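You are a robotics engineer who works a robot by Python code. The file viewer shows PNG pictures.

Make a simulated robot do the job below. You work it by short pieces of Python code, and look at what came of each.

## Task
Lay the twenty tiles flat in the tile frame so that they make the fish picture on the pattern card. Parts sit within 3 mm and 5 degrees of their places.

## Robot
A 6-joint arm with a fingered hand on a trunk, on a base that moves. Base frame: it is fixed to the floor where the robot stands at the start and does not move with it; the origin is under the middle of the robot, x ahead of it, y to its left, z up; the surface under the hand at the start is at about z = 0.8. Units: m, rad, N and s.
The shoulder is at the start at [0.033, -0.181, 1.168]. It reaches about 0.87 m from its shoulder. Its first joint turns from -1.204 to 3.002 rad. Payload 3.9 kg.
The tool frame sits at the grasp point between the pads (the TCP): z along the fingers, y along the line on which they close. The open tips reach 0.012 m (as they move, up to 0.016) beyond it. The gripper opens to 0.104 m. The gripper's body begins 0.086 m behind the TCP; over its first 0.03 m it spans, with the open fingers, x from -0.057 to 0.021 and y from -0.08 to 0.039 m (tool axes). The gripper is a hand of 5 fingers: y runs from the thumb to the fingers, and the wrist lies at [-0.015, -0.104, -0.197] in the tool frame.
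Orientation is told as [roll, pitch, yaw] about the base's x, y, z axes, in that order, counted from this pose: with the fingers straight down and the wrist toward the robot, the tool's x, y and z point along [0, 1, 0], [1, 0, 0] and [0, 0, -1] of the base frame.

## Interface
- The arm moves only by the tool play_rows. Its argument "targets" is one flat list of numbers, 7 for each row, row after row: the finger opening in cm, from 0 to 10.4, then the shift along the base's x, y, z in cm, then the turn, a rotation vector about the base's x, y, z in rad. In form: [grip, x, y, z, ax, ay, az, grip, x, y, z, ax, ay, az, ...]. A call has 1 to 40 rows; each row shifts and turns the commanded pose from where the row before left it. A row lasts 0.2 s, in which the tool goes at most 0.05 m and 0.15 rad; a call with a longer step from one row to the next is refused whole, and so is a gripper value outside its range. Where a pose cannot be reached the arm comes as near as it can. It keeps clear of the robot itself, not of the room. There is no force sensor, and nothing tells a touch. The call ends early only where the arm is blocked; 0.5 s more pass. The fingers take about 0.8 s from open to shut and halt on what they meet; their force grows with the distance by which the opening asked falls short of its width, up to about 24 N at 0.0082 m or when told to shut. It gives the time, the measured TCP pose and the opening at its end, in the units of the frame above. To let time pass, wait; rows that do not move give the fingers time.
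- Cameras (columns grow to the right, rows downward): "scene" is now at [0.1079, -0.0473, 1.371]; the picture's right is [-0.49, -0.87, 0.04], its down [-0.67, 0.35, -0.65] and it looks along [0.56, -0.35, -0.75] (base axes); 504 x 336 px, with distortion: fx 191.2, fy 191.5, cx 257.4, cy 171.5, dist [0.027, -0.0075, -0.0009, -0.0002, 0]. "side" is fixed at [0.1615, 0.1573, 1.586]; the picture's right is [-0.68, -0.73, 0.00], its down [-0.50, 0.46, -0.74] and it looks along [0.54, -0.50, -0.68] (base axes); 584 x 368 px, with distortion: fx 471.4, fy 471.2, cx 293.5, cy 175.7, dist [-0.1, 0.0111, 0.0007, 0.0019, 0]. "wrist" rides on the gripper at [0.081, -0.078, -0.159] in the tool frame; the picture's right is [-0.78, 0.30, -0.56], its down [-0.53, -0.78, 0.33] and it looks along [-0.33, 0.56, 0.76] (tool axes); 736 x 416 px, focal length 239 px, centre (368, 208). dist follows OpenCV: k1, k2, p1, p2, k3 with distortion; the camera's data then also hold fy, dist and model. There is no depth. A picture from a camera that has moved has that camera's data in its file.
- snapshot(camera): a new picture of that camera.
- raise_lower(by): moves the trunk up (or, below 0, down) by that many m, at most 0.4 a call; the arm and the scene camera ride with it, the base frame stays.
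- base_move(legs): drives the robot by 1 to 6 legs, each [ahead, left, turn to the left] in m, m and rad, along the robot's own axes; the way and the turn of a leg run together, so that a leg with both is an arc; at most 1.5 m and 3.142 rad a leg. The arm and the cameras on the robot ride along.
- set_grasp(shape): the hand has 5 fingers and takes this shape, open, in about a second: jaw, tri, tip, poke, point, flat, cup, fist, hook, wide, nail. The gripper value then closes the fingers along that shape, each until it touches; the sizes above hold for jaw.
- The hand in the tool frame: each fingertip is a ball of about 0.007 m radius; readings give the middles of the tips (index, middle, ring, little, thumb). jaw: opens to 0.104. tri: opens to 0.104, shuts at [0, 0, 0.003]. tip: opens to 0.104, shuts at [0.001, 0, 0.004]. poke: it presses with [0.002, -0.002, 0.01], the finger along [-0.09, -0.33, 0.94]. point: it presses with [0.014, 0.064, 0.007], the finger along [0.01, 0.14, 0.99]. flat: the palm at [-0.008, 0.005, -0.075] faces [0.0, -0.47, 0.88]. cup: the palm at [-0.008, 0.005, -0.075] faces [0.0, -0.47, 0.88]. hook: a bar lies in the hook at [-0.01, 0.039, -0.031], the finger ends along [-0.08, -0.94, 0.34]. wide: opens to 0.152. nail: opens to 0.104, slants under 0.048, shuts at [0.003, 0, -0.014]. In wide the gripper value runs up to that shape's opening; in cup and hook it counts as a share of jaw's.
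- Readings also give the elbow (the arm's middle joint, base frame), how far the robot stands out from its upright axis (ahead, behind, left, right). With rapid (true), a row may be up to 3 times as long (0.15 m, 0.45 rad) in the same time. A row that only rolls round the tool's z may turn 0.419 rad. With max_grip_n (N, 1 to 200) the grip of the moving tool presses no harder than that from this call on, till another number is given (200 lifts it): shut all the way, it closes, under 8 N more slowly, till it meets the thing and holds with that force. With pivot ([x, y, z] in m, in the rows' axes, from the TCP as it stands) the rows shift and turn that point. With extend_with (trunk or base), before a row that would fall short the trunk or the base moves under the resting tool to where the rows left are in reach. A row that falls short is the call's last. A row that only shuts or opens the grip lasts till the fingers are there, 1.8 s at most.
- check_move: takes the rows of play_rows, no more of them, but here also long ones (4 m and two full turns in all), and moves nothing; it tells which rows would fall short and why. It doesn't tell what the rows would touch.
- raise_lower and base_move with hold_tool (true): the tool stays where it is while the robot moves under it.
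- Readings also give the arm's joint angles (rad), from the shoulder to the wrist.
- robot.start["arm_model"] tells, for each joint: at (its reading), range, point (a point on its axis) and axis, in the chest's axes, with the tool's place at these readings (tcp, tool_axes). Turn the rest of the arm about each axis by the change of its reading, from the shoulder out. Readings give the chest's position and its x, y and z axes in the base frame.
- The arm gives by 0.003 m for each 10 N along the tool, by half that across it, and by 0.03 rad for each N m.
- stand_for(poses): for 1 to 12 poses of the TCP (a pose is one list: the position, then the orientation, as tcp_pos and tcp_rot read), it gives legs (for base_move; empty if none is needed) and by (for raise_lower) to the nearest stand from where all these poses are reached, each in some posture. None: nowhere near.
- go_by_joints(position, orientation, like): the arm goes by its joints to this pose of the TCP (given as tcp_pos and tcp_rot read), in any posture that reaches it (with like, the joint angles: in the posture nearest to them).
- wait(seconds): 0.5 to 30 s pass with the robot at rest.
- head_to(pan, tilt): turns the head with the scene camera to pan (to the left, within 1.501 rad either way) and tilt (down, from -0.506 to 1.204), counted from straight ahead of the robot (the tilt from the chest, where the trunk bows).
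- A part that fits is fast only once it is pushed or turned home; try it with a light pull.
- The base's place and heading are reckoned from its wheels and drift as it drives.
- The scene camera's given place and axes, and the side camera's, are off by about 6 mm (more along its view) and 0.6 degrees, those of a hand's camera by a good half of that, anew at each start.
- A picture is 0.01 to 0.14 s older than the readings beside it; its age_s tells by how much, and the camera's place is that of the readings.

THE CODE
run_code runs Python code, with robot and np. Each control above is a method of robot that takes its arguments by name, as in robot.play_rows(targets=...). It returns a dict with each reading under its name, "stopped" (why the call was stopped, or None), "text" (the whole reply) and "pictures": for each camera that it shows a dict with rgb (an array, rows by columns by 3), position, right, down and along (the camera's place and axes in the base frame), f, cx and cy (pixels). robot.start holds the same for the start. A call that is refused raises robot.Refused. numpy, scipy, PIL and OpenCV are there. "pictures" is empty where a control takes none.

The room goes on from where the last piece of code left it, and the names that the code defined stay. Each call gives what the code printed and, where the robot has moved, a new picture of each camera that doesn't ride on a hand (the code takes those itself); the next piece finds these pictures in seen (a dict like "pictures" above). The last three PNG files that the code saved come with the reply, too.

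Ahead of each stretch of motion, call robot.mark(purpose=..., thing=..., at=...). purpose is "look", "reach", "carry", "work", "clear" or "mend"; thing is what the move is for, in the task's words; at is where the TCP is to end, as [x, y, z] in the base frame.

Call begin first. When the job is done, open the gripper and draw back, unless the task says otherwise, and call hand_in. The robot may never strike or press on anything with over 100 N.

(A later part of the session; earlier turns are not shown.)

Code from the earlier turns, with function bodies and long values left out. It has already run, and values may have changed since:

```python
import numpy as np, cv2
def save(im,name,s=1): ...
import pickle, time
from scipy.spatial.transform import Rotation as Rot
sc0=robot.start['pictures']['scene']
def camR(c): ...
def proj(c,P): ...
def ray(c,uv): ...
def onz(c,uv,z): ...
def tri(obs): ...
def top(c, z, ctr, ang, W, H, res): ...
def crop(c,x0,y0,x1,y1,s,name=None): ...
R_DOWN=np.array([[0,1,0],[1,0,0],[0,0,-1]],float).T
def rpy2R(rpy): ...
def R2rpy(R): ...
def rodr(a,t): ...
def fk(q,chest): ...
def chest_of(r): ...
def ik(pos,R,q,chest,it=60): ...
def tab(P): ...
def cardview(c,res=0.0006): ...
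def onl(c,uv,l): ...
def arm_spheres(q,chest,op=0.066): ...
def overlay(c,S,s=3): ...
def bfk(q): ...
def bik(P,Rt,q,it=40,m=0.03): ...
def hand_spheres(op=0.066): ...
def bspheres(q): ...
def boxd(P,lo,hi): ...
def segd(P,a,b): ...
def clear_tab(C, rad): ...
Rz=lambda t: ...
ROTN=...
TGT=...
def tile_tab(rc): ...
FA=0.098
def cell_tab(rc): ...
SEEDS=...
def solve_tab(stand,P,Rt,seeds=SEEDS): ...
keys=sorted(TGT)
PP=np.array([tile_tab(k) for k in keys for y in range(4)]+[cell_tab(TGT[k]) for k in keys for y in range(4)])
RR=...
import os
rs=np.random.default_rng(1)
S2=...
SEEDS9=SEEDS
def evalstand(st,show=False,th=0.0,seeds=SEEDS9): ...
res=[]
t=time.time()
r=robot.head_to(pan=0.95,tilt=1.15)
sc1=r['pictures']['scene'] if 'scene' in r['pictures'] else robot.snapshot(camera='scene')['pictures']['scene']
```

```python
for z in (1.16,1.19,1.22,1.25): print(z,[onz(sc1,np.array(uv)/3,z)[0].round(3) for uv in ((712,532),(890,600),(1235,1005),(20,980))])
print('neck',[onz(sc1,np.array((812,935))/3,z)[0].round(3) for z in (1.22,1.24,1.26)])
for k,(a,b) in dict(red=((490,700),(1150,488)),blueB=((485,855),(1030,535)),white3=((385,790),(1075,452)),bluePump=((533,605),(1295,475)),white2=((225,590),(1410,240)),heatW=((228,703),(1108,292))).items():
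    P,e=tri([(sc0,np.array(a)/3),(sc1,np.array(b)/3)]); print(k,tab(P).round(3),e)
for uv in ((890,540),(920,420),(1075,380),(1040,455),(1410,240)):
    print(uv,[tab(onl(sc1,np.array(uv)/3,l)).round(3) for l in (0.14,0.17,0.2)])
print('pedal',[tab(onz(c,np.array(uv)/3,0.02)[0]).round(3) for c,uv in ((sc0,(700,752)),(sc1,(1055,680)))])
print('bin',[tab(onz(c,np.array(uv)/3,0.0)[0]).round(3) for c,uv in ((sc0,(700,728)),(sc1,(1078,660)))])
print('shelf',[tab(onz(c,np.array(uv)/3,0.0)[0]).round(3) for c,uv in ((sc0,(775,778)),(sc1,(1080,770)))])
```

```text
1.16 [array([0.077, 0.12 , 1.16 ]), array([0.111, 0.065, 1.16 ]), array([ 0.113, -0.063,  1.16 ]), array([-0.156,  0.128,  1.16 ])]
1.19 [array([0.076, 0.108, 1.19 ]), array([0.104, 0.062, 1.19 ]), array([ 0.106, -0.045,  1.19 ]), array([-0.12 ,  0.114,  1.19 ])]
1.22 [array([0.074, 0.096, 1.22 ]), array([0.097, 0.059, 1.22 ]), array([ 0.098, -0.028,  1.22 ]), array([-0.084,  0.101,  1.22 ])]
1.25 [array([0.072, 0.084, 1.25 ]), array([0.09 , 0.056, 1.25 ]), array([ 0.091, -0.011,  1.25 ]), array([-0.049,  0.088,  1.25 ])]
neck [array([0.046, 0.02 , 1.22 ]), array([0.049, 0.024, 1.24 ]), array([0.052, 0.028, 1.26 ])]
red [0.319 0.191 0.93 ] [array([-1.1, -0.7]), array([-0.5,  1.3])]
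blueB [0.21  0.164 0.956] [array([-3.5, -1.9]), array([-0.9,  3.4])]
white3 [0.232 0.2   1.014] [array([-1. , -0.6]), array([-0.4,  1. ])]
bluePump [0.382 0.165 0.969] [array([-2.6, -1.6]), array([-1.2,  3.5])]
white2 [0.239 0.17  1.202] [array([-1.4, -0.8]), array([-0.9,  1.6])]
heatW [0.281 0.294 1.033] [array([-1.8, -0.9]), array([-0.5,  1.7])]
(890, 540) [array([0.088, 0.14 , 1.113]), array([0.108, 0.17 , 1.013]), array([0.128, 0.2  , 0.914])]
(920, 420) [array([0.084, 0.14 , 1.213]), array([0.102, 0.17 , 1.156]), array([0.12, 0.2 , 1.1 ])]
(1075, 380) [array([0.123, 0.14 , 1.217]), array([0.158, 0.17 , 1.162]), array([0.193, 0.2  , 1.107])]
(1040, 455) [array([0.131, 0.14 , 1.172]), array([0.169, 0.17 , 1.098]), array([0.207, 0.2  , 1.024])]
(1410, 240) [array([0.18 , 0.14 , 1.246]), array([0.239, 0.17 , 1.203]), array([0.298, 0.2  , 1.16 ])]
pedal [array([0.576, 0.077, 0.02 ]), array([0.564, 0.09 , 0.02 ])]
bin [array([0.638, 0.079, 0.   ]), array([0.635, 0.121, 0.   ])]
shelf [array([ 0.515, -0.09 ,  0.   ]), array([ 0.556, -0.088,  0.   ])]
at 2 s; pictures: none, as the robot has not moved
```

```python
robot.mark(purpose='reach',thing='tiles on the tray (raise the trunk to reach over them)',at=[0.4545,-0.3796,1.0643])
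r=robot.raise_lower(by=0.18,hold_tool=True); print(r['text'])
```

```text
time: 5.3
tcp_pos: [0.4549, -0.3795, 1.0644]
tcp_rot: [0.002, 0.004, 0.002]
grip_width: 0.104
shape: jaw
fingertips: [[0.0058, 0.0582, 0.0037], [-0.0109, 0.0598, 0.0045], [-0.0282, 0.0592, 0.0005], [-0.0433, 0.0572, -0.0182], [-0.0002, -0.0595, 0.0019]]
joint angles: [0.115, 0.831, 0.0, 2.094, 0.698, -1.424, 0.38]
elbow: [0.0677, -0.4255, 1.1324]
trunk travel left (down, up): [-0.455, 0.002]
robot x, y, heading: [-0.0023, 0.0017, 0.001]
stands out: [0.53, 0.284, 0.284, 0.508]
chest position: [-0.0295, -0.0043, 1.3511]
chest axes: [[1.0, 0.0, -0.0004], [0.0, 1.0, 0.0034], [0.0004, -0.0034, 1.0]]
head pan, tilt: [0.949, 1.152]
at 5 s; pictures: scene, side
```

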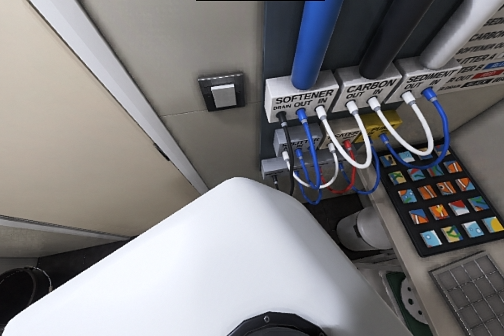

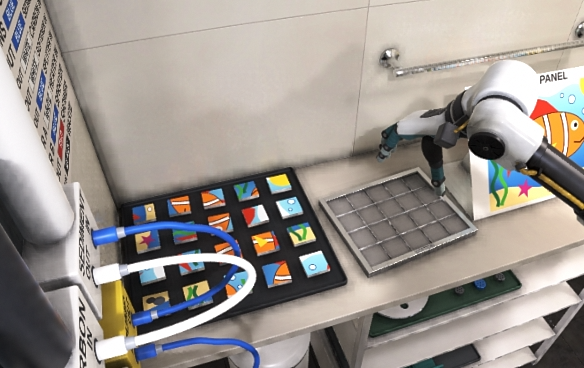

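```python
sc2=seen['scene']; si2=seen['side']
last=r
def chest_rel(dz):
    t=dz/0.181
    return np.array([-0.0039-0.0233*t,-0.0057,1.1701+dz]), Rot.from_euler('yx',[0.089*(1-t),-0.0035]).as_matrix()
def solve_tab(stand,P,Rt,seeds=SEEDS9,full=False):
    a,l,psi,dz=stand; Rb=Rz(psi); p0,R0=chest_rel(dz); cp=np.array([a,l,0])+Rb@p0; cR=Rb@R0
    Pc=(P-cp)@cR; Rc=cR.T@Rt; n=len(P); k=len(seeds)
    q,e=bik(np.repeat(Pc,k,0),np.repeat(Rc,k,0),np.tile(seeds,(n,1)),m=0.05)
    C,rad=bspheres(q); C=C@cR.T+cp
    cl=clear_tab(C,rad); cmin=np.min(list(cl.values()),0); cmin[(e>1e-3)|(q[:,2]<0.3)]=-1
    return q.reshape(n,k,6),cmin.reshape(n,k)
TILTS=np.radians([-24,-12,0,12,24])
def Rgr(yaw,tilt): return Rz(yaw)@R_DOWN@Rot.from_euler('y',tilt).as_matrix()
PP=np.array([tile_tab(k) for k in keys for y in range(4) for t in TILTS]+[cell_tab(TGT[k]) for k in keys for y in range(4) for t in TILTS])
RR=np.array([Rgr(y*np.pi/2,t) for k in keys for y in range(4) for t in TILTS]+[Rgr(y*np.pi/2+FA,t) for k in keys for y in range(4) for t in TILTS])
SN=np.array([[0.5,0.8,1.6,0.7,-1.3,0.4],[1.0,0.8,1.2,2.2,-1.0,1.5],[1.0,0.8,1.2,-0.8,-1.0,-1.5],[0.8,0.6,1.2,0.5,-1,2.5],[0.8,0.6,1.2,1.0,-1,-2.5],[0.8,0.6,1.2,-1.0,1,0],[0.8,0.6,1.2,-1.5,1,2],[0.8,0.6,1.2,-1.5,1,-2]])
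def evalstand(st,show=False,th=0.004,seeds=SN,neg=False):
    q,c=solve_tab(st,PP,RR,seeds)
    if neg: c[q[:,:,4]>0]=-1
    c=c.max(1); pk=c[:400].reshape(20,4,5); pl=c[400:].reshape(20,4,5)
    sc=np.array([np.minimum(pk[i],np.roll(pl[i],-ROTN[k],0)) for i,k in enumerate(keys)])
    if show:
        for i,k in enumerate(keys):
            print(k,TGT[k],ROTN[k],'; '.join(f"y{y}:"+','.join(f"{int(np.degrees(TILTS[j]).round())}({int(sc[i,y,j]*1000)})" for j in range(5) if sc[i,y,j]>0) for y in range(4) if sc[i,y].max()>0))
    return int((sc.max((1,2))>th).sum()),int((sc[:,:,1:4].max((1,2))>th).sum()),int((sc[:,:,2].max(1)>th).sum()),int((sc>th).sum())
res=[];t=time.time()
for a in (0.20,):
  for l in (-0.08,-0.03):
    for psi in (0.55,0.7,0.85,1.0):
      for dz in (0.13,0.181):
        st=(a,l,psi,dz); res.append((evalstand(st),st))
res.sort(reverse=True)
for r_ in res[:15]: print(r_)
print(evalstand(res[0][1],True)); print(evalstand(res[0][1],True,neg=True))
print(time.time()-t)
```

```text
((16, 16, 11, 92), (0.2, -0.03, 0.85, 0.181))
((16, 13, 13, 88), (0.2, -0.03, 0.7, 0.181))
((16, 13, 11, 75), (0.2, -0.03, 1.0, 0.181))
((16, 13, 10, 69), (0.2, -0.08, 0.7, 0.13))
((15, 14, 11, 82), (0.2, -0.08, 1.0, 0.181))
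((15, 14, 10, 70), (0.2, -0.03, 0.7, 0.13))
((15, 13, 12, 86), (0.2, -0.08, 0.85, 0.181))
((15, 12, 9, 51), (0.2, -0.03, 0.85, 0.13))
((14, 13, 11, 71), (0.2, -0.08, 0.7, 0.181))
((14, 12, 7, 46), (0.2, -0.08, 1.0, 0.13))
((14, 11, 10, 64), (0.2, -0.03, 0.55, 0.13))
((14, 11, 9, 63), (0.2, -0.08, 0.85, 0.13))
((13, 11, 9, 65), (0.2, -0.03, 0.55, 0.181))
((12, 10, 8, 47), (0.2, -0.08, 0.55, 0.13))
((12, 10, 4, 31), (0.2, -0.03, 1.0, 0.13))
(0, 0) (3, 2) -1 
(0, 1) (2, 3) 1 y1:-12(6)
(0, 2) (1, 1) 1 y0:-12(5),0(5),12(5); y1:-24(5),-12(11)
(0, 3) (2, 4) 2 y0:-12(5),0(5),12(1),24(5)
(0, 4) (0, 4) 0 y0:-24(5),-12(5); y3:24(26)
(1, 0) (3, 1) 1 y0:24(22); y1:-24(6),-12(6)
(1, 1) (2, 0) 1 y0:0(23),12(40),24(52); y1:-24(67),-12(84),0(83)
(1, 2) (1, 3) 1 y1:12(28)
(1, 3) (0, 2) 1 y0:-24(10),-12(4),0(2); y3:0(33),12(58),24(40)
(1, 4) (0, 3) -1 y0:-12(14),0(46),12(74),24(71); y1:-24(88),-12(82),0(56)
(2, 0) (0, 0) 1 y1:0(3),12(1)
(2, 1) (1, 0) 2 y1:12(84),24(81); y2:-24(63)
(2, 2) (1, 2) -1 y0:0(7),12(27),24(41); y1:-24(86),-12(107),0(102); y2:-12(22),0(4); y3:0(1)
(2, 3) (2, 2) -1 y0:-24(13),-12(33),0(46),12(73),24(93); y1:-24(100),-12(115),0(100); y2:0(27),12(4); y3:0(41),12(24)
(2, 4) (3, 0) 0 y0:-24(55),-12(78),0(110),12(111),24(97); y1:-24(131),-12(155),0(136),12(116),24(81); y2:-24(63),-12(63),0(52); y3:12(68),24(44)
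(3, 0) (3, 3) 2 y1:0(6),12(6),24(6); y2:-24(20)
(3, 1) (3, 4) 2 
(3, 2) (1, 4) 0 
(3, 3) (2, 1) 1 y0:0(14),12(39),24(34); y1:-24(30),-12(58),0(91),12(84); y2:0(88)
(3, 4) (0, 1) 0 y0:-24(21),-12(44),0(67),12(96),24(18); y1:-24(61),-12(54),0(9)
(16, 16, 11, 92)
(0, 0) (3, 2) -1 
(0, 1) (2, 3) 1 y1:-12(6)
(0, 2) (1, 1) 1 y0:-12(5),0(5),12(5); y1:-24(5),-12(11)
(0, 3) (2, 4) 2 y0:-12(5),0(5),12(1),24(5)
(0, 4) (0, 4) 0 y0:-24(5),-12(5); y3:24(26)
(1, 0) (3, 1) 1 y0:24(22); y1:-24(6),-12(6)
(1, 1) (2, 0) 1 y0:0(23),12(40),24(52); y1:-24(67),-12(84),0(83)
(1, 2) (1, 3) 1 y1:12(28)
(1, 3) (0, 2) 1 y0:-12(4),0(2); y3:0(33),12(58)
(1, 4) (0, 3) -1 y0:-12(14),0(46),12(74),24(71); y1:-24(88),-12(82),0(56)
(2, 0) (0, 0) 1 
(2, 1) (1, 0) 2 y1:12(84),24(81); y2:-24(63)
(2, 2) (1, 2) -1 y0:0(7),12(27),24(41); y1:-24(75),-12(107),0(102); y2:0(4); y3:0(1)
(2, 3) (2, 2) -1 y0:0(46),12(73),24(93); y1:-24(100),-12(115),0(100); y3:0(41),12(24)
(2, 4) (3, 0) 0 y0:-24(55),-12(78),0(110),12(111),24(92); y1:-24(131),-12(155),0(136),12(116),24(81); y2:-24(63),-12(63); y3:12(68),24(44)
(3, 0) (3, 3) 2 y1:12(6),24(6); y2:-24(20)
(3, 1) (3, 4) 2 
(3, 2) (1, 4) 0 
(3, 3) (2, 1) 1 y0:0(14),12(39),24(34); y1:-24(30),-12(58),0(91)
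(3, 4) (0, 1) 0 y0:-24(21),-12(44),0(67),12(96),24(18); y1:-24(61),-12(54),0(9)
(16, 16, 10, 81)
16.260364532470703
at 5 s; pictures: none, as the robot has not moved
```

```python
robot.mark(purpose='reach',thing='first tile (shape the hand to a fingertip pinch)',at=[0.4545,-0.3796,1.0643])
r=robot.set_grasp(shape='tip'); print(r['text']); last=r
w1=robot.snapshot(camera='wrist')['pictures']['wrist']; si3=robot.snapshot(camera='side')['pictures']['side']
save(w1['rgb'],'a.png',2); crop(si3,360,50,540,220,6,'b.png')
```

```text
time: 6.2
tcp_pos: [0.4539, -0.3804, 1.0655]
tcp_rot: [0.0, 0.002, 0.0]
grip_width: 0.0978
shape: tip
fingertips: [[0.0001, 0.0579, 0.0022], [-0.0088, -0.0027, -0.0457], [-0.0245, -0.0082, -0.051], [-0.0352, -0.0087, -0.0561], [-0.0002, -0.0595, 0.0019]]
joint angles: [0.117, 0.833, 0.0, 2.096, 0.7, -1.426, 0.382]
elbow: [0.0642, -0.4255, 1.1341]
trunk travel left (down, up): [-0.455, 0.002]
robot x, y, heading: [-0.0023, 0.0017, 0.001]
stands out: [0.521, 0.284, 0.284, 0.509]
chest position: [-0.0295, -0.0044, 1.351]
chest axes: [[1.0, 0.0, -0.0004], [0.0, 1.0, 0.0035], [0.0004, -0.0035, 1.0]]
head pan, tilt: [0.949, 1.152]
at 8 s; pictures: scene, side, a.png, b.png
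```

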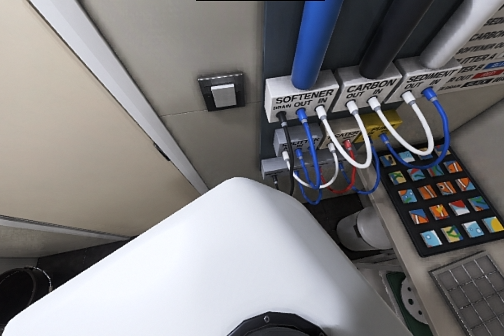

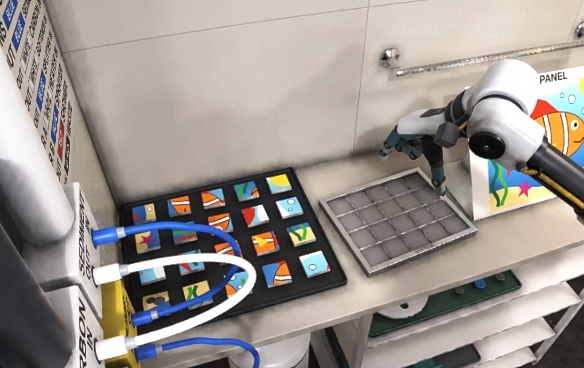

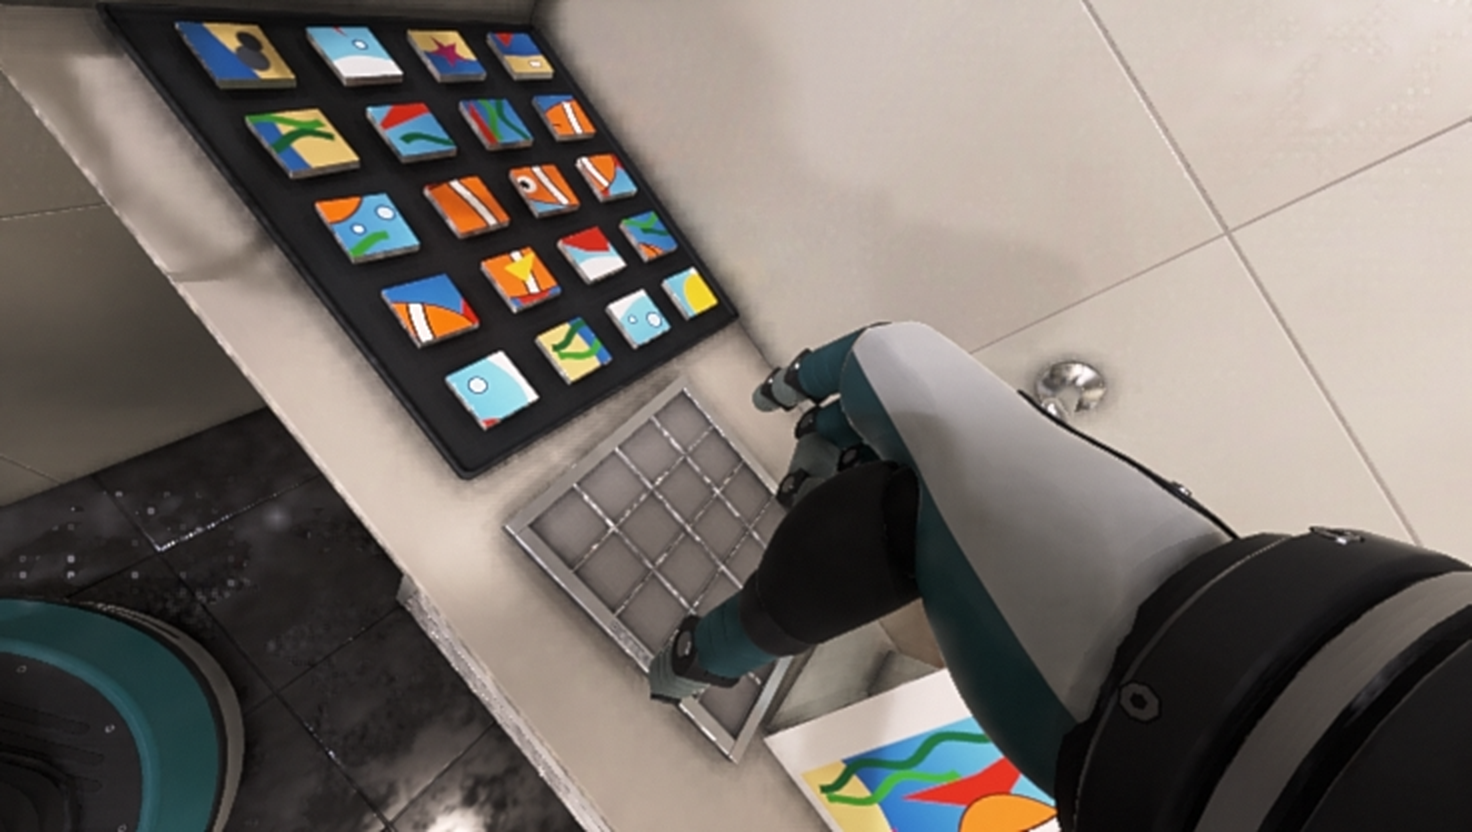

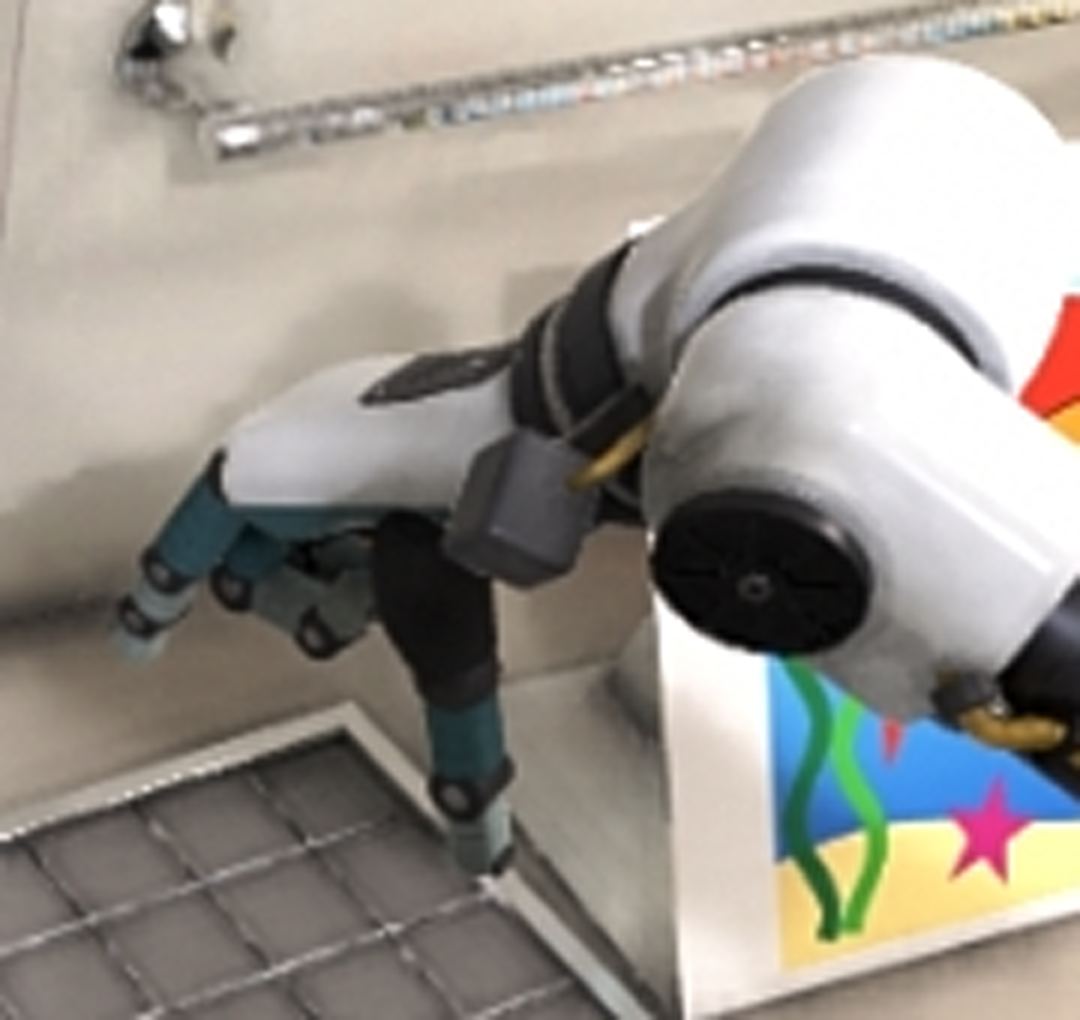

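```python
pw,Rw=np.array(last['tcp_pos']),rpy2R(last['tcp_rot'])
for k,(a,b) in dict(midPIP=((810,425),(232,590)),midDIP=((790,487),(318,635)),idxPIP=((800,362),(160,570)),idxDIP=((772,378),(137,615)),idxMCP=((860,345),(215,470)),thIP=((686,643),(458,797))).items():
    P,e=tri([(w1,np.array(a)/2-.5),(si3,np.array(b)/6+(360,50)-np.array(.5))]); print(k,((P-pw)@Rw).round(4),e)
def hand_spheres(op=0.062):
    h=op/2+0.007
    S=[(0,h,0.003,0.008),(0.002,h+0.002,-0.012,0.009),(0.005,0.040,-0.035,0.010),(0.01,0.024,-0.075,0.014)]
    for x,z in ((-0.011,0),(-0.029,-0.005),(-0.046,-0.015)):
        S+= [(x,0.030,-0.035+z,0.011),(x,0.005,-0.022+z,0.01),(x,0.026,-0.08,0.013)]
    S+=[(0,-h,0.003,0.008),(0,-h,-0.025,0.012),(0,-0.04,-0.06,0.016),(0,-0.035,-0.09,0.02)]
    S+=[(-0.036,-0.005,-0.105,0.022),(0,-0.005,-0.105,0.022),(-0.018,-0.04,-0.118,0.038),(-0.015,-0.068,-0.15,0.036),(-0.015,-0.104,-0.197,0.04),(-0.015,-0.122,-0.221,0.038)]
    S+=[(0.084,-0.082,-0.166,0.024),(0.05,-0.085,-0.17,0.015)]
    return np.array(S)
HS=hand_spheres()
TILTS=np.radians([-25,-12,0,10,20])
PP=np.array([tile_tab(k) for k in keys for y in range(4) for t in TILTS]+[cell_tab(TGT[k]) for k in keys for y in range(4) for t in TILTS])
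RR=np.array([Rgr(y*np.pi/2,t) for k in keys for y in range(4) for t in TILTS]+[Rgr(y*np.pi/2+FA,t) for k in keys for y in range(4) for t in TILTS])
SNEG=SN[:5]
def tables(st):
    q,c=solve_tab(st,PP,RR,SNEG); c[q[:,:,4]>-0.15]=-1
    c=c.max(1); pk=c[:400].reshape(20,4,5); pl=c[400:].reshape(20,4,5)
    return pk,np.array([np.roll(pl[i],-ROTN[k],0) for i,k in enumerate(keys)])
TB={}
t=time.time()
for a,l in ((0.2,-0.03),(0.13,-0.03),(0.2,-0.1),(0.06,-0.03)):
    for psi in (0.4,0.55,0.7,0.85,1.0,1.15,1.3):
        for dz in (0.06,0.12,0.181):
            TB[(a,l,psi,dz)]=tables((a,l,psi,dz))
print(time.time()-t)
for i,k in enumerate(keys):
    b=sorted([(np.minimum(pk[i],pl[i]).max().round(3),st) for st,(pk,pl) in TB.items()],reverse=True)
    print(k,TGT[k],sum(x[0]>0.008 for x in b),b[:2],'pick',max(pk[i].max() for pk,pl in TB.values()).round(3))
```

```text
midPIP [-0.0133  0.0421 -0.0163] [array([-1.2,  0.8]), array([-0.2, -0.7])]
midDIP [-0.012   0.0108 -0.0179] [array([ 0.2, -0.3]), array([0.1, 0.2])]
idxPIP [ 0.0106  0.0514 -0.0321] [array([-2.3,  1.2]), array([-0.1, -1.2])]
idxDIP [ 0.0073  0.0586 -0.0083] [array([-0.9,  0.6]), array([-0.1, -0.6])]
idxMCP [ 0.0101  0.0392 -0.0696] [array([ 1.1, -0.3]), array([-0.1,  0.4])]
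thIP [ 0.0084 -0.0535 -0.0138] [array([-0.6, -4.1]), array([1.5, 0.1])]
58.395846366882324
(0, 0) (3, 2) 9 [(np.float64(0.011), (0.2, -0.03, 1.0, 0.181)), (np.float64(0.011), (0.2, -0.03, 0.85, 0.12))] pick 0.011
(0, 1) (2, 3) 12 [(np.float64(0.018), (0.2, -0.1, 0.7, 0.06)), (np.float64(0.017), (0.2, -0.03, 0.7, 0.12))] pick 0.024
(0, 2) (1, 1) 34 [(np.float64(0.013), (0.2, -0.03, 1.15, 0.181)), (np.float64(0.013), (0.2, -0.03, 1.0, 0.181))] pick 0.024
(0, 3) (2, 4) 29 [(np.float64(0.011), (0.2, -0.03, 1.0, 0.181)), (np.float64(0.011), (0.2, -0.03, 0.85, 0.181))] pick 0.024
(0, 4) (0, 4) 33 [(np.float64(0.014), (0.2, -0.03, 0.85, 0.181)), (np.float64(0.014), (0.2, -0.03, 0.7, 0.181))] pick 0.025
(1, 0) (3, 1) 21 [(np.float64(0.015), (0.2, -0.03, 0.85, 0.181)), (np.float64(0.015), (0.2, -0.03, 0.7, 0.181))] pick 0.015
(1, 1) (2, 0) 54 [(np.float64(0.09), (0.2, -0.03, 1.15, 0.181)), (np.float64(0.09), (0.2, -0.03, 1.0, 0.181))] pick 0.092
(1, 2) (1, 3) 16 [(np.float64(0.021), (0.2, -0.03, 1.15, 0.181)), (np.float64(0.021), (0.2, -0.03, 1.0, 0.181))] pick 0.106
(1, 3) (0, 2) 33 [(np.float64(0.064), (0.2, -0.03, 0.85, 0.181)), (np.float64(0.064), (0.2, -0.1, 0.7, 0.12))] pick 0.106
(1, 4) (0, 3) 62 [(np.float64(0.098), (0.2, -0.03, 1.0, 0.181)), (np.float64(0.098), (0.2, -0.03, 0.85, 0.181))] pick 0.106
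(2, 0) (0, 0) 9 [(np.float64(0.014), (0.2, -0.03, 1.15, 0.12)), (np.float64(0.012), (0.2, -0.03, 0.85, 0.06))] pick 0.025
(2, 1) (1, 0) 69 [(np.float64(0.09), (0.2, -0.03, 1.15, 0.181)), (np.float64(0.09), (0.2, -0.03, 1.0, 0.181))] pick 0.09
(2, 2) (1, 2) 62 [(np.float64(0.107), (0.2, -0.03, 0.85, 0.181)), (np.float64(0.107), (0.2, -0.03, 0.7, 0.181))] pick 0.134
(2, 3) (2, 2) 62 [(np.float64(0.109), (0.2, -0.03, 0.85, 0.181)), (np.float64(0.109), (0.2, -0.03, 0.7, 0.181))] pick 0.164
(2, 4) (3, 0) 73 [(np.float64(0.162), (0.06, -0.03, 0.55, 0.181)), (np.float64(0.161), (0.06, -0.03, 0.85, 0.181))] pick 0.166
(3, 0) (3, 3) 15 [(np.float64(0.025), (0.2, -0.03, 0.85, 0.181)), (np.float64(0.025), (0.2, -0.03, 0.7, 0.12))] pick 0.025
(3, 1) (3, 4) 8 [(np.float64(0.021), (0.2, -0.03, 0.7, 0.181)), (np.float64(0.021), (0.2, -0.03, 0.55, 0.181))] pick 0.09
(3, 2) (1, 4) 2 [(np.float64(0.016), (0.2, -0.03, 0.85, 0.181)), (np.float64(0.016), (0.2, -0.1, 1.15, 0.181))] pick 0.118
(3, 3) (2, 1) 58 [(np.float64(0.109), (0.2, -0.03, 1.3, 0.181)), (np.float64(0.109), (0.2, -0.03, 1.15, 0.181))] pick 0.134
(3, 4) (0, 1) 61 [(np.float64(0.1), (0.06, -0.03, 0.4, 0.181)), (np.float64(0.099), (0.2, -0.03, 0.7, 0.181))] pick 0.167
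at 8 s; pictures: none, as the robot has not moved
```

```python
def score(st):
    if st not in TB: TB[st]=tables(st)
    pk,pl=TB[st]; m=np.minimum(pk,pl).max((1,2)); return m
for st in [(0.2,l,psi,dz) for l in (-0.03,-0.06) for psi in (0.75,0.8,0.85,0.9,0.95,1.0) for dz in (0.15,0.181)]: score(st)
b=sorted([((score(st)>0.007).sum(),st) for st in TB],reverse=True)
for n_,st in b[:10]: print(n_,st,[k for k,m in zip(keys,score(st)) if m<=0.007])
def show(st):
    pk,pl=TB[st]; sc=np.minimum(pk,pl)
    for i,k in enumerate(keys):
        print(k,TGT[k],ROTN[k],'; '.join(f"y{y}:"+','.join(f"{int(np.degrees(TILTS[j]).round())}({int(sc[i,y,j]*1000)})" for j in range(5) if sc[i,y,j]>0) for y in range(4) if sc[i,y].max()>0))
show(b[0][1])
```

```text
16 (0.2, -0.03, 0.85, 0.181) [(0, 0), (0, 1), (2, 0), (3, 1)]
16 (0.2, -0.06, 0.95, 0.181) [(0, 0), (0, 1), (2, 0), (3, 1)]
16 (0.2, -0.06, 0.9, 0.181) [(0, 0), (0, 1), (2, 0), (3, 1)]
16 (0.2, -0.06, 0.75, 0.15) [(0, 0), (1, 2), (2, 0), (3, 2)]
16 (0.2, -0.1, 0.7, 0.12) [(0, 0), (1, 2), (2, 0), (3, 2)]
15 (0.2, -0.03, 0.95, 0.181) [(0, 1), (1, 3), (2, 0), (3, 1), (3, 2)]
15 (0.2, -0.03, 0.9, 0.181) [(0, 0), (0, 1), (2, 0), (3, 1), (3, 2)]
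15 (0.2, -0.03, 0.85, 0.15) [(0, 1), (1, 3), (2, 0), (3, 1), (3, 2)]
15 (0.2, -0.03, 0.75, 0.181) [(0, 0), (0, 1), (1, 2), (2, 0), (3, 2)]
15 (0.2, -0.03, 0.7, 0.181) [(0, 0), (0, 1), (1, 2), (2, 0), (3, 2)]
(0, 0) (3, 2) -1 
(0, 1) (2, 3) 1 y1:-12(6)
(0, 2) (1, 1) 1 y0:-12(10),0(10),10(10),20(0); y1:-25(4),-12(12)
(0, 3) (2, 4) 2 y0:-12(7),0(6),10(0),20(10); y1:-25(11),-12(9),0(1)
(0, 4) (0, 4) 0 y0:-25(10),-12(10); y3:20(13)
(1, 0) (3, 1) 1 y0:20(14); y1:-25(11),-12(11)
(1, 1) (2, 0) 1 y0:0(23),10(36),20(56); y1:-25(65),-12(89),0(82)
(1, 2) (1, 3) 1 y1:10(21)
(1, 3) (0, 2) 1 y0:-12(4),0(2); y3:0(33),10(63)
(1, 4) (0, 3) -1 y0:-12(14),0(46),10(76),20(74); y1:-25(98),-12(82),0(56)
(2, 0) (0, 0) 1 
(2, 1) (1, 0) 2 y1:10(89),20(89); y2:-25(63)
(2, 2) (1, 2) -1 y0:0(7),10(26),20(34); y1:-25(72),-12(107),0(102),10(81); y2:0(4); y3:0(1)
(2, 3) (2, 2) -1 y0:0(46),10(68),20(94); y1:-25(99),-12(109),0(99); y3:0(41),10(27)
(2, 4) (3, 0) 0 y0:-25(53),-12(78),0(110),10(113),20(102); y1:-25(129),-12(155),0(136),10(119),20(95); y2:-25(63),-12(63); y3:10(73),20(51)
(3, 0) (3, 3) 2 y1:10(11),20(11); y2:-25(24)
(3, 1) (3, 4) 2 y1:0(2),10(2)
(3, 2) (1, 4) 0 y2:20(16)
(3, 3) (2, 1) 1 y0:0(14),10(36),20(43); y1:-25(28),-12(58),0(91)
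(3, 4) (0, 1) 0 y0:-25(18),-12(44),0(67),10(93),20(95); y1:-12(54),0(9); y3:10(5)
at 8 s; pictures: none, as the robot has not moved
```

```python
import itertools
def tables2(st):
    q,c=solve_tab(st,PP,RR,SNEG); c[q[:,:,4]>-0.2]=-1
    # hover 4 cm higher from the same posture
    a,l,psi,dz=st; Rb=Rz(psi); p0,R0=chest_rel(dz); cp=np.array([a,l,0])+Rb@p0; cR=Rb@R0
    i,j=np.where(c>0)
    q2,e2=bik((PP[i]+[0,0,0.04]-cp)@cR,cR.T@RR[i],q[i,j],m=0.05)
    C,rad=bspheres(q2); c2=np.min(list(clear_tab(C@cR.T+cp,rad).values()),0); c2[(e2>1e-3)|(q2[:,4]>-0.2)]=-1
    c[i,j]=np.minimum(c[i,j],c2)
    c=c.max(1); pk=c[:400].reshape(20,4,5); pl=c[400:].reshape(20,4,5)
    return pk,np.array([np.roll(pl[i],-ROTN[k],0) for i,k in enumerate(keys)])
TB2={}; t=time.time()
for a,l in ((0.2,-0.03),(0.2,-0.09),(0.14,-0.03)):
    for psi in (0.4,0.5,0.6,0.7,0.8,0.9,1.0,1.1,1.2):
        for dz in (0.08,0.13,0.181):
            TB2[(a,l,psi,dz)]=tables2((a,l,psi,dz))
print(time.time()-t)
def cost(st):
    pk,pl=TB2[st]; m=np.minimum(pk,pl)
    c=np.abs(np.degrees(TILTS))[None,None]/10+np.where(m>0.008,np.maximum(0,0.02-m)*100,50)
    return c.min((1,2))
sts=list(TB2); CM=np.array([cost(s) for s in sts])
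b2=sorted((np.minimum(CM[i],CM[j]).sum(),sts[i],sts[j]) for i,j in itertools.combinations(range(len(sts)),2))
for x in b2[:6]: print(x,[k for k,c in zip(keys,np.minimum(cost(x[1]),cost(x[2]))) if c>40])
b3=sorted((CM[[i,j,k]].min(0).sum(),sts[i],sts[j],sts[k]) for i,j,k in itertools.combinations(range(len(sts)),3))
for x in b3[:8]: print(x,[k for k,c in zip(keys,np.min([cost(s) for s in x[1:]],0)) if c>40])
print(dict(zip(keys,CM.min(0).round(1))))
```

```text
63.33236265182495
(np.float64(217.2584720134278), (0.2, -0.03, 0.6, 0.181), (0.2, -0.09, 1.0, 0.181)) [(0, 0), (0, 1), (2, 0), (3, 2)]
(np.float64(217.2627471353082), (0.2, -0.09, 0.8, 0.181), (0.2, -0.09, 1.0, 0.181)) [(0, 0), (0, 1), (2, 0), (3, 2)]
(np.float64(217.48026762254236), (0.2, -0.03, 0.8, 0.181), (0.2, -0.03, 1.0, 0.181)) [(0, 1), (2, 0), (3, 1), (3, 2)]
(np.float64(217.68083605417738), (0.2, -0.03, 0.6, 0.181), (0.2, -0.09, 0.9, 0.181)) [(0, 0), (0, 1), (2, 0), (3, 2)]
(np.float64(218.36455692698883), (0.2, -0.03, 0.7, 0.181), (0.2, -0.03, 1.0, 0.181)) [(0, 1), (2, 0), (3, 1), (3, 2)]
(np.float64(218.46957602250703), (0.2, -0.03, 0.5, 0.181), (0.2, -0.09, 0.9, 0.181)) [(0, 0), (0, 1), (2, 0), (3, 2)]
(np.float64(166.56532806120038), (0.2, -0.03, 0.5, 0.181), (0.2, -0.03, 0.8, 0.181), (0.2, -0.03, 1.0, 0.181)) [(0, 1), (2, 0), (3, 2)]
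(np.float64(166.56673919884997), (0.2, -0.03, 0.6, 0.181), (0.2, -0.03, 0.8, 0.181), (0.2, -0.03, 1.0, 0.181)) [(0, 1), (2, 0), (3, 2)]
(np.float64(167.55515466571495), (0.2, -0.03, 0.8, 0.181), (0.2, -0.03, 1.0, 0.181), (0.2, -0.09, 0.8, 0.181)) [(0, 1), (2, 0), (3, 2)]
(np.float64(167.56681015140805), (0.2, -0.03, 0.8, 0.181), (0.2, -0.03, 1.0, 0.181), (0.14, -0.03, 0.4, 0.08)) [(0, 1), (2, 0), (3, 2)]
(np.float64(167.56847459099714), (0.2, -0.03, 0.8, 0.181), (0.2, -0.03, 1.0, 0.181), (0.2, -0.09, 0.6, 0.13)) [(0, 1), (2, 0), (3, 2)]
(np.float64(168.18435973523106), (0.2, -0.03, 0.6, 0.181), (0.2, -0.03, 0.8, 0.13), (0.2, -0.09, 0.9, 0.181)) [(0, 1), (2, 0), (3, 2)]
(np.float64(168.9730997035607), (0.2, -0.03, 0.5, 0.181), (0.2, -0.03, 0.8, 0.13), (0.2, -0.09, 0.9, 0.181)) [(0, 1), (2, 0), (3, 2)]
(np.float64(169.06077877756576), (0.2, -0.03, 0.6, 0.181), (0.2, -0.03, 0.8, 0.13), (0.14, -0.03, 1.0, 0.181)) [(0, 1), (2, 0), (3, 2)]
{(0, 0): np.float64(3.0), (0, 1): np.float64(50.0), (0, 2): np.float64(1.0), (0, 3): np.float64(2.3), (0, 4): np.float64(2.2), (1, 0): np.float64(0.9), (1, 1): np.float64(0.0), (1, 2): np.float64(1.6), (1, 3): np.float64(0.0), (1, 4): np.float64(0.0), (2, 0): np.float64(2.9), (2, 1): np.float64(0.0), (2, 2): np.float64(0.0), (2, 3): np.float64(0.0), (2, 4): np.float64(0.0), (3, 0): np.float64(1.9), (3, 1): np.float64(2.5), (3, 2): np.float64(50.0), (3, 3): np.float64(0.0), (3, 4): np.float64(0.0)}
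at 8 s; pictures: none, as the robot has not moved
```

```python
S0=(0.0,0.0,0.436,0.181)
t=time.time()
TB2[S0]=tables2(S0)
for a,l in ((0.07,-0.03),(0.14,-0.09),(0.2,-0.15)):
    for psi in (0.3,0.45,0.6,0.75,0.9,1.05):
        TB2[(a,l,psi,0.181)]=tables2((a,l,psi,0.181))
for psi in (0.2,0.3,1.3): 
    for dz in (0.13,0.181): TB2[(0.2,-0.03,psi,dz)]=tables2((0.2,-0.03,psi,dz))
print(time.time()-t)
def cost2(s1,s2):
    m=np.minimum(TB2[s1][0],TB2[s2][1])
    c=np.abs(np.degrees(TILTS))[None,None]/10+np.where(m>0.007,np.maximum(0,0.02-m)*100,50)
    return c.min((1,2))
def show2(s1,s2=None,only=None):
    s2=s2 or s1
    sc=np.minimum(TB2[s1][0],TB2[s2][1])
    for i,k in enumerate(keys):
        if only and k not in only: continue
        print(k,TGT[k],ROTN[k],'; '.join(f"y{y}:"+','.join(f"{int(np.degrees(TILTS[j]).round())}({int(sc[i,y,j]*1000)})" for j in range(5) if sc[i,y,j]>0) for y in range(4) if sc[i,y].max()>0))
show2(S0)
sts=list(TB2); n=len(sts); C2=np.array([[cost2(a,b) for b in sts] for a in sts]); CM=C2[np.arange(n),np.arange(n)]
for k in ((0,0),(0,1),(2,0),(3,2),(3,1),(0,3),(1,2),(0,4),(3,0)):
    i=keys.index(k); o=np.argsort(CM[:,i])[:4]; print(k,[(sts[j],round(float(CM[j,i]),1)) for j in o],'best pair',C2[:,:,i].min().round(1))
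def seqcost(seq):
    base=CM[list(seq)].min(0); used={}
    for a,b in zip(seq[:-1],seq[1:]):
        g=base-C2[a,b]; j=g.argmax()
        if g[j]>0.8: base=base.copy(); base[j]=C2[a,b][j]; used[(a,b)]=keys[j]
    return base.sum(),base,used
i0=sts.index(S0)
b=sorted((seqcost((i0,i,j))[0],i,j) for i in range(n) for j in range(n))
for c,i,j in b[:6]: print(round(c,1),sts[i],sts[j],seqcost((i0,i,j))[2].values(),[k for k,x in zip(keys,seqcost((i0,i,j))[1]) if x>40])
b3=sorted((seqcost(s)[0],s) for s in {tuple(np.insert([i0,i,j],p,k)) for c,i,j in b[:150] for k in range(n) for p in (1,2,3)})
for c,s in b3[:10]: print(round(c,1),[sts[i] for i in s[1:]],seqcost(s)[2].values(),[k for k,x in zip(keys,seqcost(s)[1]) if x>40])
```

```text
19.220304250717163
(0, 0) (3, 2) -1 
(0, 1) (2, 3) 1 
(0, 2) (1, 1) 1 
(0, 3) (2, 4) 2 
(0, 4) (0, 4) 0 
(1, 0) (3, 1) 1 
(1, 1) (2, 0) 1 
(1, 2) (1, 3) 1 
(1, 3) (0, 2) 1 
(1, 4) (0, 3) -1 
(2, 0) (0, 0) 1 
(2, 1) (1, 0) 2 
(2, 2) (1, 2) -1 
(2, 3) (2, 2) -1 y0:10(64),20(88)
(2, 4) (3, 0) 0 y0:-12(74),0(100),10(125),20(135); y1:-25(155)
(3, 0) (3, 3) 2 
(3, 1) (3, 4) 2 
(3, 2) (1, 4) 0 
(3, 3) (2, 1) 1 
(3, 4) (0, 1) 0 
(0, 0) [((0.2, -0.03, 0.9, 0.13), 3.0), ((0.2, -0.03, 1.0, 0.181), 3.0), ((0.2, -0.03, 0.6, 0.08), 3.0), ((0.2, -0.03, 0.8, 0.13), 3.0)] best pair 2.1
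(0, 1) [((0.2, -0.03, 0.4, 0.08), 50.0), ((0.2, -0.03, 0.4, 0.13), 50.0), ((0.2, -0.03, 0.4, 0.181), 50.0), ((0.2, -0.03, 0.5, 0.08), 50.0)] best pair 50.0
(2, 0) [((0.14, -0.03, 1.2, 0.181), 2.3), ((0.2, -0.03, 1.3, 0.181), 2.3), ((0.14, -0.03, 1.2, 0.13), 2.3), ((0.2, -0.03, 1.2, 0.181), 2.3)] best pair 1.8
(3, 2) [((0.2, -0.03, 0.4, 0.08), 50.0), ((0.2, -0.03, 0.4, 0.13), 50.0), ((0.2, -0.03, 0.4, 0.181), 50.0), ((0.2, -0.03, 0.5, 0.08), 50.0)] best pair 50.0
(3, 1) [((0.2, -0.03, 0.5, 0.181), 2.5), ((0.2, -0.03, 0.6, 0.181), 2.5), ((0.2, -0.09, 0.8, 0.181), 2.5), ((0.2, -0.09, 0.6, 0.13), 2.5)] best pair 2.5
(0, 3) [((0.2, -0.03, 0.8, 0.181), 2.3), ((0.2, -0.09, 0.9, 0.181), 2.3), ((0.14, -0.03, 0.7, 0.13), 2.3), ((0.2, -0.03, 0.7, 0.181), 2.3)] best pair 2.3
(1, 2) [((0.14, -0.03, 1.0, 0.13), 1.6), ((0.2, -0.03, 1.0, 0.181), 1.6), ((0.14, -0.03, 1.2, 0.181), 1.6), ((0.14, -0.03, 1.1, 0.181), 1.6)] best pair 0.0
(0, 4) [((0.2, -0.15, 0.75, 0.181), 2.2), ((0.14, -0.03, 0.5, 0.13), 2.2), ((0.2, -0.09, 0.6, 0.181), 2.2), ((0.2, -0.03, 0.2, 0.13), 2.2)] best pair 2.2
(3, 0) [((0.2, -0.09, 0.7, 0.181), 1.9), ((0.2, -0.09, 0.9, 0.181), 1.9), ((0.14, -0.09, 0.9, 0.181), 1.9), ((0.2, -0.09, 0.8, 0.181), 1.9)] best pair 0.9
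172.4 (0.2, -0.03, 1.1, 0.181) (0.2, -0.03, 0.8, 0.181) dict_values([(0, 0)]) [(0, 1), (3, 1), (3, 2)]
173.5 (0.2, -0.03, 0.6, 0.08) (0.2, -0.03, 0.6, 0.181) dict_values([(1, 2)]) [(0, 1), (2, 0), (3, 2)]
174.1 (0.2, -0.03, 1.1, 0.181) (0.2, -0.03, 0.7, 0.181) dict_values([(0, 0)]) [(0, 1), (3, 1), (3, 2)]
179.6 (0.2, -0.03, 1.1, 0.181) (0.14, -0.03, 0.7, 0.13) dict_values([(0, 0)]) [(0, 1), (3, 1), (3, 2)]
181.1 (0.2, -0.03, 1.1, 0.181) (0.14, -0.03, 0.6, 0.08) dict_values([(0, 0)]) [(0, 1), (3, 1), (3, 2)]
215.3 (0.2, -0.09, 1.0, 0.181) (0.2, -0.03, 0.6, 0.181) dict_values([(1, 3)]) [(0, 0), (0, 1), (2, 0), (3, 2)]
119.6 [(0.2, -0.09, 1.1, 0.08), (0.2, -0.09, 1.0, 0.181), (0.2, -0.03, 0.6, 0.181)] dict_values([(0, 0), (1, 3)]) [(0, 1), (3, 2)]
119.6 [(0.2, -0.03, 1.3, 0.181), (0.2, -0.09, 1.0, 0.181), (0.2, -0.03, 0.6, 0.181)] dict_values([(0, 0), (1, 3)]) [(0, 1), (3, 2)]
119.6 [(0.2, -0.03, 1.1, 0.13), (0.2, -0.09, 1.0, 0.181), (0.2, -0.03, 0.6, 0.181)] dict_values([(0, 0), (1, 3)]) [(0, 1), (3, 2)]
119.6 [(0.2, -0.03, 1.2, 0.181), (0.2, -0.09, 1.0, 0.181), (0.2, -0.03, 0.6, 0.181)] dict_values([(0, 0), (1, 3)]) [(0, 1), (3, 2)]
119.6 [(0.2, -0.09, 1.2, 0.13), (0.2, -0.09, 1.0, 0.181), (0.2, -0.03, 0.6, 0.181)] dict_values([(0, 0), (1, 3)]) [(0, 1), (3, 2)]
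119.6 [(0.2, -0.09, 1.1, 0.08), (0.2, -0.09, 1.0, 0.181), (0.2, -0.09, 0.8, 0.181)] dict_values([(0, 0), (1, 3)]) [(0, 1), (3, 2)]
119.6 [(0.2, -0.03, 1.3, 0.181), (0.2, -0.09, 1.0, 0.181), (0.2, -0.09, 0.8, 0.181)] dict_values([(0, 0), (1, 3)]) [(0, 1), (3, 2)]
119.6 [(0.2, -0.03, 1.1, 0.13), (0.2, -0.09, 1.0, 0.181), (0.2, -0.09, 0.8, 0.181)] dict_values([(0, 0), (1, 3)]) [(0, 1), (3, 2)]
119.6 [(0.2, -0.03, 1.2, 0.181), (0.2, -0.09, 1.0, 0.181), (0.2, -0.09, 0.8, 0.181)] dict_values([(0, 0), (1, 3)]) [(0, 1), (3, 2)]
119.6 [(0.2, -0.09, 1.2, 0.13), (0.2, -0.09, 1.0, 0.181), (0.2, -0.09, 0.8, 0.181)] dict_values([(0, 0), (1, 3)]) [(0, 1), (3, 2)]
at 8 s; pictures: none, as the robot has not moved
```

```python
def feas(st,P,Rt,up=0.04):
    q,c=solve_tab(st,P,Rt,SNEG); c[q[:,:,4]>-0.2]=-1
    a,l,psi,dz=st; Rb=Rz(psi); p0,R0=chest_rel(dz); cp=np.array([a,l,0])+Rb@p0; cR=Rb@R0
    i,j=np.where(c>-0.5)
    if len(i):
        q2,e2=bik((P[i]+[0,0,up]-cp)@cR,cR.T@Rt[i],q[i,j],m=0.05)
        C,rad=bspheres(q2); c2=np.min(list(clear_tab(C@cR.T+cp,rad).values()),0); c2[(e2>1e-3)|(q2[:,4]>-0.2)]=-1
        c[i,j]=np.minimum(c[i,j],c2)
    return c.max(1),q[np.arange(len(P)),c.argmax(1)]
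TF=np.radians([-35,-30,-24,-18,-12,-6,0,6,12,16,20])
def fine(k,stl):
    P=np.array([tile_tab(k)]*(4*len(TF))+[cell_tab(TGT[k])]*(4*len(TF)))
    R=np.array([Rgr(y*np.pi/2,t) for y in range(4) for t in TF]+[Rgr((y+ROTN[k])*np.pi/2+FA,t) for y in range(4) for t in TF])
    return np.array([feas(s,P,R)[0].reshape(2,4,len(TF)) for s in stl])
stl=[s for s in sts if s[3]>0.1]
FN={}
for k in ((0,1),(3,2)):
    F=FN[k]=fine(k,stl); print(k); print(np.degrees(TF).round().astype(int))
    print((F.max(0)*1000).round().astype(int))
    m=F.min(1); 
    for j in np.argsort(-m.max((1,2)))[:8]:
        y,tt=np.unravel_index(m[j].argmax(),m[j].shape); print(stl[j],y,np.degrees(TF[tt]).round(),m[j].max().round(3))
```

```text
(0, 1)
[-35 -30 -24 -18 -12  -6   0   6  12  16  20]
[[[  -49   -40   -29   -16    -1    10    10    10    10    10    10]
  [   34    29    23    18    13     8     1   -16   -39   -53 -1000]
  [-1000 -1000 -1000 -1000 -1000 -1000 -1000 -1000 -1000 -1000 -1000]
  [-1000 -1000 -1000 -1000 -1000 -1000 -1000 -1000 -1000 -1000   -29]]

 [[   48    45    40    35    26    16     4   -15   -32   -34   -38]
  [  -10    -4     9     5    -3    -6     5    22    40    53    58]
  [   58    58    58    57    56    55    55    54    54    54    54]
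  [   78    74    68    62    57    53    48    38    27    20    13]]]
(0.2, -0.09, 0.7, 0.13) 1 -24.0 0.009
(0.2, -0.03, 0.6, 0.13) 1 -24.0 0.009
(0.2, -0.03, 0.7, 0.13) 1 -18.0 0.005
(0.2, -0.03, 0.8, 0.181) 1 -18.0 0.005
(0.14, -0.03, 1.1, 0.181) 1 -24.0 0.003
(0.14, -0.03, 1.0, 0.181) 1 -30.0 -0.004
(0.14, -0.03, 1.2, 0.181) 1 -30.0 -0.006
(0.14, -0.03, 0.9, 0.181) 1 -35.0 -0.01
(3, 2)
[-35 -30 -24 -18 -12  -6   0   6  12  16  20]
[[[  -42   -42   -42   -42   -42   -42   -42   -20     2    16    31]
  [   55    57    58    58    61    66    74    85    98   107   118]
  [   89    89    89    89    88    88    88    88    88 -1000 -1000]
  [-1000 -1000 -1000 -1000 -1000 -1000   -42   -39   -36   -38   -38]]

 [[   47    44    42    33    21    10    -1   -13   -25   -33   -37]
  [  -19   -23   -24   -22   -34   -28   -34   -35   -18   -17   -20]
  [  -33   -42   -48   -41   -36   -33   -43   -41   -27   -15    -1]
  [   14    21    18    15    13    12    12    11    11    11    11]]]
(0.14, -0.03, 0.8, 0.13) 1 16.0 -0.017
(0.2, -0.03, 0.5, 0.181) 1 16.0 -0.018
(0.2, -0.09, 0.8, 0.181) 1 12.0 -0.018
(0.14, -0.03, 0.9, 0.13) 1 16.0 -0.018
(0.2, -0.15, 0.9, 0.181) 1 12.0 -0.019
(0.2, -0.09, 0.7, 0.13) 1 12.0 -0.019
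(0.07, -0.03, 0.45, 0.181) 1 -35.0 -0.019
(0.14, -0.03, 0.6, 0.181) 1 -35.0 -0.019
at 8 s; pictures: none, as the robot has not moved
```

```python
TF=np.radians([-30,-24,-18,-12,-6,0,6,12,16,20]); nT=len(TF)
PF=np.array([tile_tab(k) for k in keys for y in range(4) for t in TF]+[cell_tab(TGT[k]) for k in keys for y in range(4) for t in TF])
RF=np.array([Rgr(y*np.pi/2,t) for k in keys for y in range(4) for t in TF]+[Rgr((y+ROTN[k])*np.pi/2+FA,t) for k in keys for y in range(4) for t in TF])
TB3={}; t=time.time()
for a,l in ((0.195,-0.01),(0.195,-0.06)):
    for psi in (0.3,0.4,0.5,0.6,0.7,0.8,0.9,1.0,1.1,1.2,1.3):
        for dz in (0.13,0.181):
            TB3[(a,l,psi,dz)]=feas((a,l,psi,dz),PF,RF,0.03)[0].reshape(2,20,4,nT)
print(time.time()-t)
```

```text
50.36246657371521
at 8 s; pictures: none, as the robot has not moved
```

```python
def cost3(s1,s2):
    m=np.minimum(TB3[s1][0],TB3[s2][1])
    c=np.abs(np.degrees(TF))[None,None]/15+np.where(m>0.007,np.maximum(0,0.018-m)*100,50)
    c=c.min((1,2)); c[keys.index((3,2))]=0; return c
def show3(s1,s2=None,only=None):
    s2=s2 or s1
    sc=np.minimum(TB3[s1][0],TB3[s2][1])
    for i,k in enumerate(keys):
        if only and k not in only: continue
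        print(k,TGT[k],ROTN[k],'; '.join(f"y{y}:"+','.join(f"{int(np.degrees(TF[j]).round())}({int(sc[i,y,j]*1000)})" for j in range(nT) if sc[i,y,j]>0.004) for y in range(4) if sc[i,y].max()>0.004))
sts=list(TB3); n=len(sts); C2=np.array([[cost3(a,b) for b in sts] for a in sts]); CM=C2[np.arange(n),np.arange(n)]
def trans(s): return sum(1.0*(sts[a][1]!=sts[b][1])+1.0*(sts[a][3]!=sts[b][3]) for a,b in zip(s[:-1],s[1:]))
for L in (1,2,3):
    b=sorted((seqcost(s)[0]+trans(s),s) for s in itertools.product(range(n),repeat=L))
    for c,s in b[:6]: print(round(c,1),[sts[i] for i in s],list(seqcost(s)[2].values()),[k for k,x in zip(keys,seqcost(s)[1]) if x>40])
    print()
```

```text
164.3 [(0.195, -0.01, 0.6, 0.181)] [] [(0, 0), (0, 1), (2, 0)]
164.6 [(0.195, -0.06, 0.7, 0.13)] [] [(0, 0), (1, 2), (2, 0)]
210.5 [(0.195, -0.01, 0.7, 0.181)] [] [(0, 0), (0, 1), (1, 2), (2, 0)]
211.7 [(0.195, -0.06, 0.8, 0.181)] [] [(0, 0), (0, 1), (1, 2), (2, 0)]
214.3 [(0.195, -0.01, 0.6, 0.13)] [] [(0, 0), (1, 2), (2, 0), (3, 1)]
258.7 [(0.195, -0.01, 0.8, 0.181)] [] [(0, 0), (0, 1), (1, 2), (2, 0), (3, 1)]

20.5 [(0.195, -0.01, 1.1, 0.181), (0.195, -0.06, 0.7, 0.13)] [(0, 0)] []
20.7 [(0.195, -0.06, 1.2, 0.181), (0.195, -0.06, 0.7, 0.13)] [(0, 0)] []
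63.2 [(0.195, -0.01, 0.9, 0.181), (0.195, -0.01, 0.6, 0.181)] [(0, 1)] [(2, 0)]
64.6 [(0.195, -0.01, 1.1, 0.181), (0.195, -0.01, 0.7, 0.181)] [(0, 0)] [(0, 1)]
64.7 [(0.195, -0.01, 1.0, 0.181), (0.195, -0.01, 0.6, 0.181)] [(0, 1)] [(2, 0)]
65.3 [(0.195, -0.06, 1.1, 0.181), (0.195, -0.01, 0.6, 0.181)] [(0, 1)] [(2, 0)]

14.7 [(0.195, -0.01, 0.9, 0.181), (0.195, -0.01, 0.6, 0.181), (0.195, -0.01, 1.2, 0.181)] [(0, 1)] []
14.7 [(0.195, -0.01, 1.2, 0.181), (0.195, -0.01, 0.9, 0.181), (0.195, -0.01, 0.6, 0.181)] [(0, 1)] []
14.7 [(0.195, -0.01, 0.9, 0.181), (0.195, -0.01, 1.2, 0.181), (0.195, -0.01, 0.6, 0.181)] [(0, 1)] []
14.7 [(0.195, -0.01, 1.2, 0.181), (0.195, -0.01, 0.6, 0.181), (0.195, -0.01, 0.9, 0.181)] [(0, 1)] []
14.8 [(0.195, -0.01, 0.9, 0.181), (0.195, -0.01, 0.6, 0.181), (0.195, -0.01, 1.3, 0.181)] [(0, 1)] []
14.8 [(0.195, -0.01, 1.3, 0.181), (0.195, -0.01, 0.9, 0.181), (0.195, -0.01, 0.6, 0.181)] [(0, 1)] []
at 8 s; pictures: none, as the robot has not moved
```

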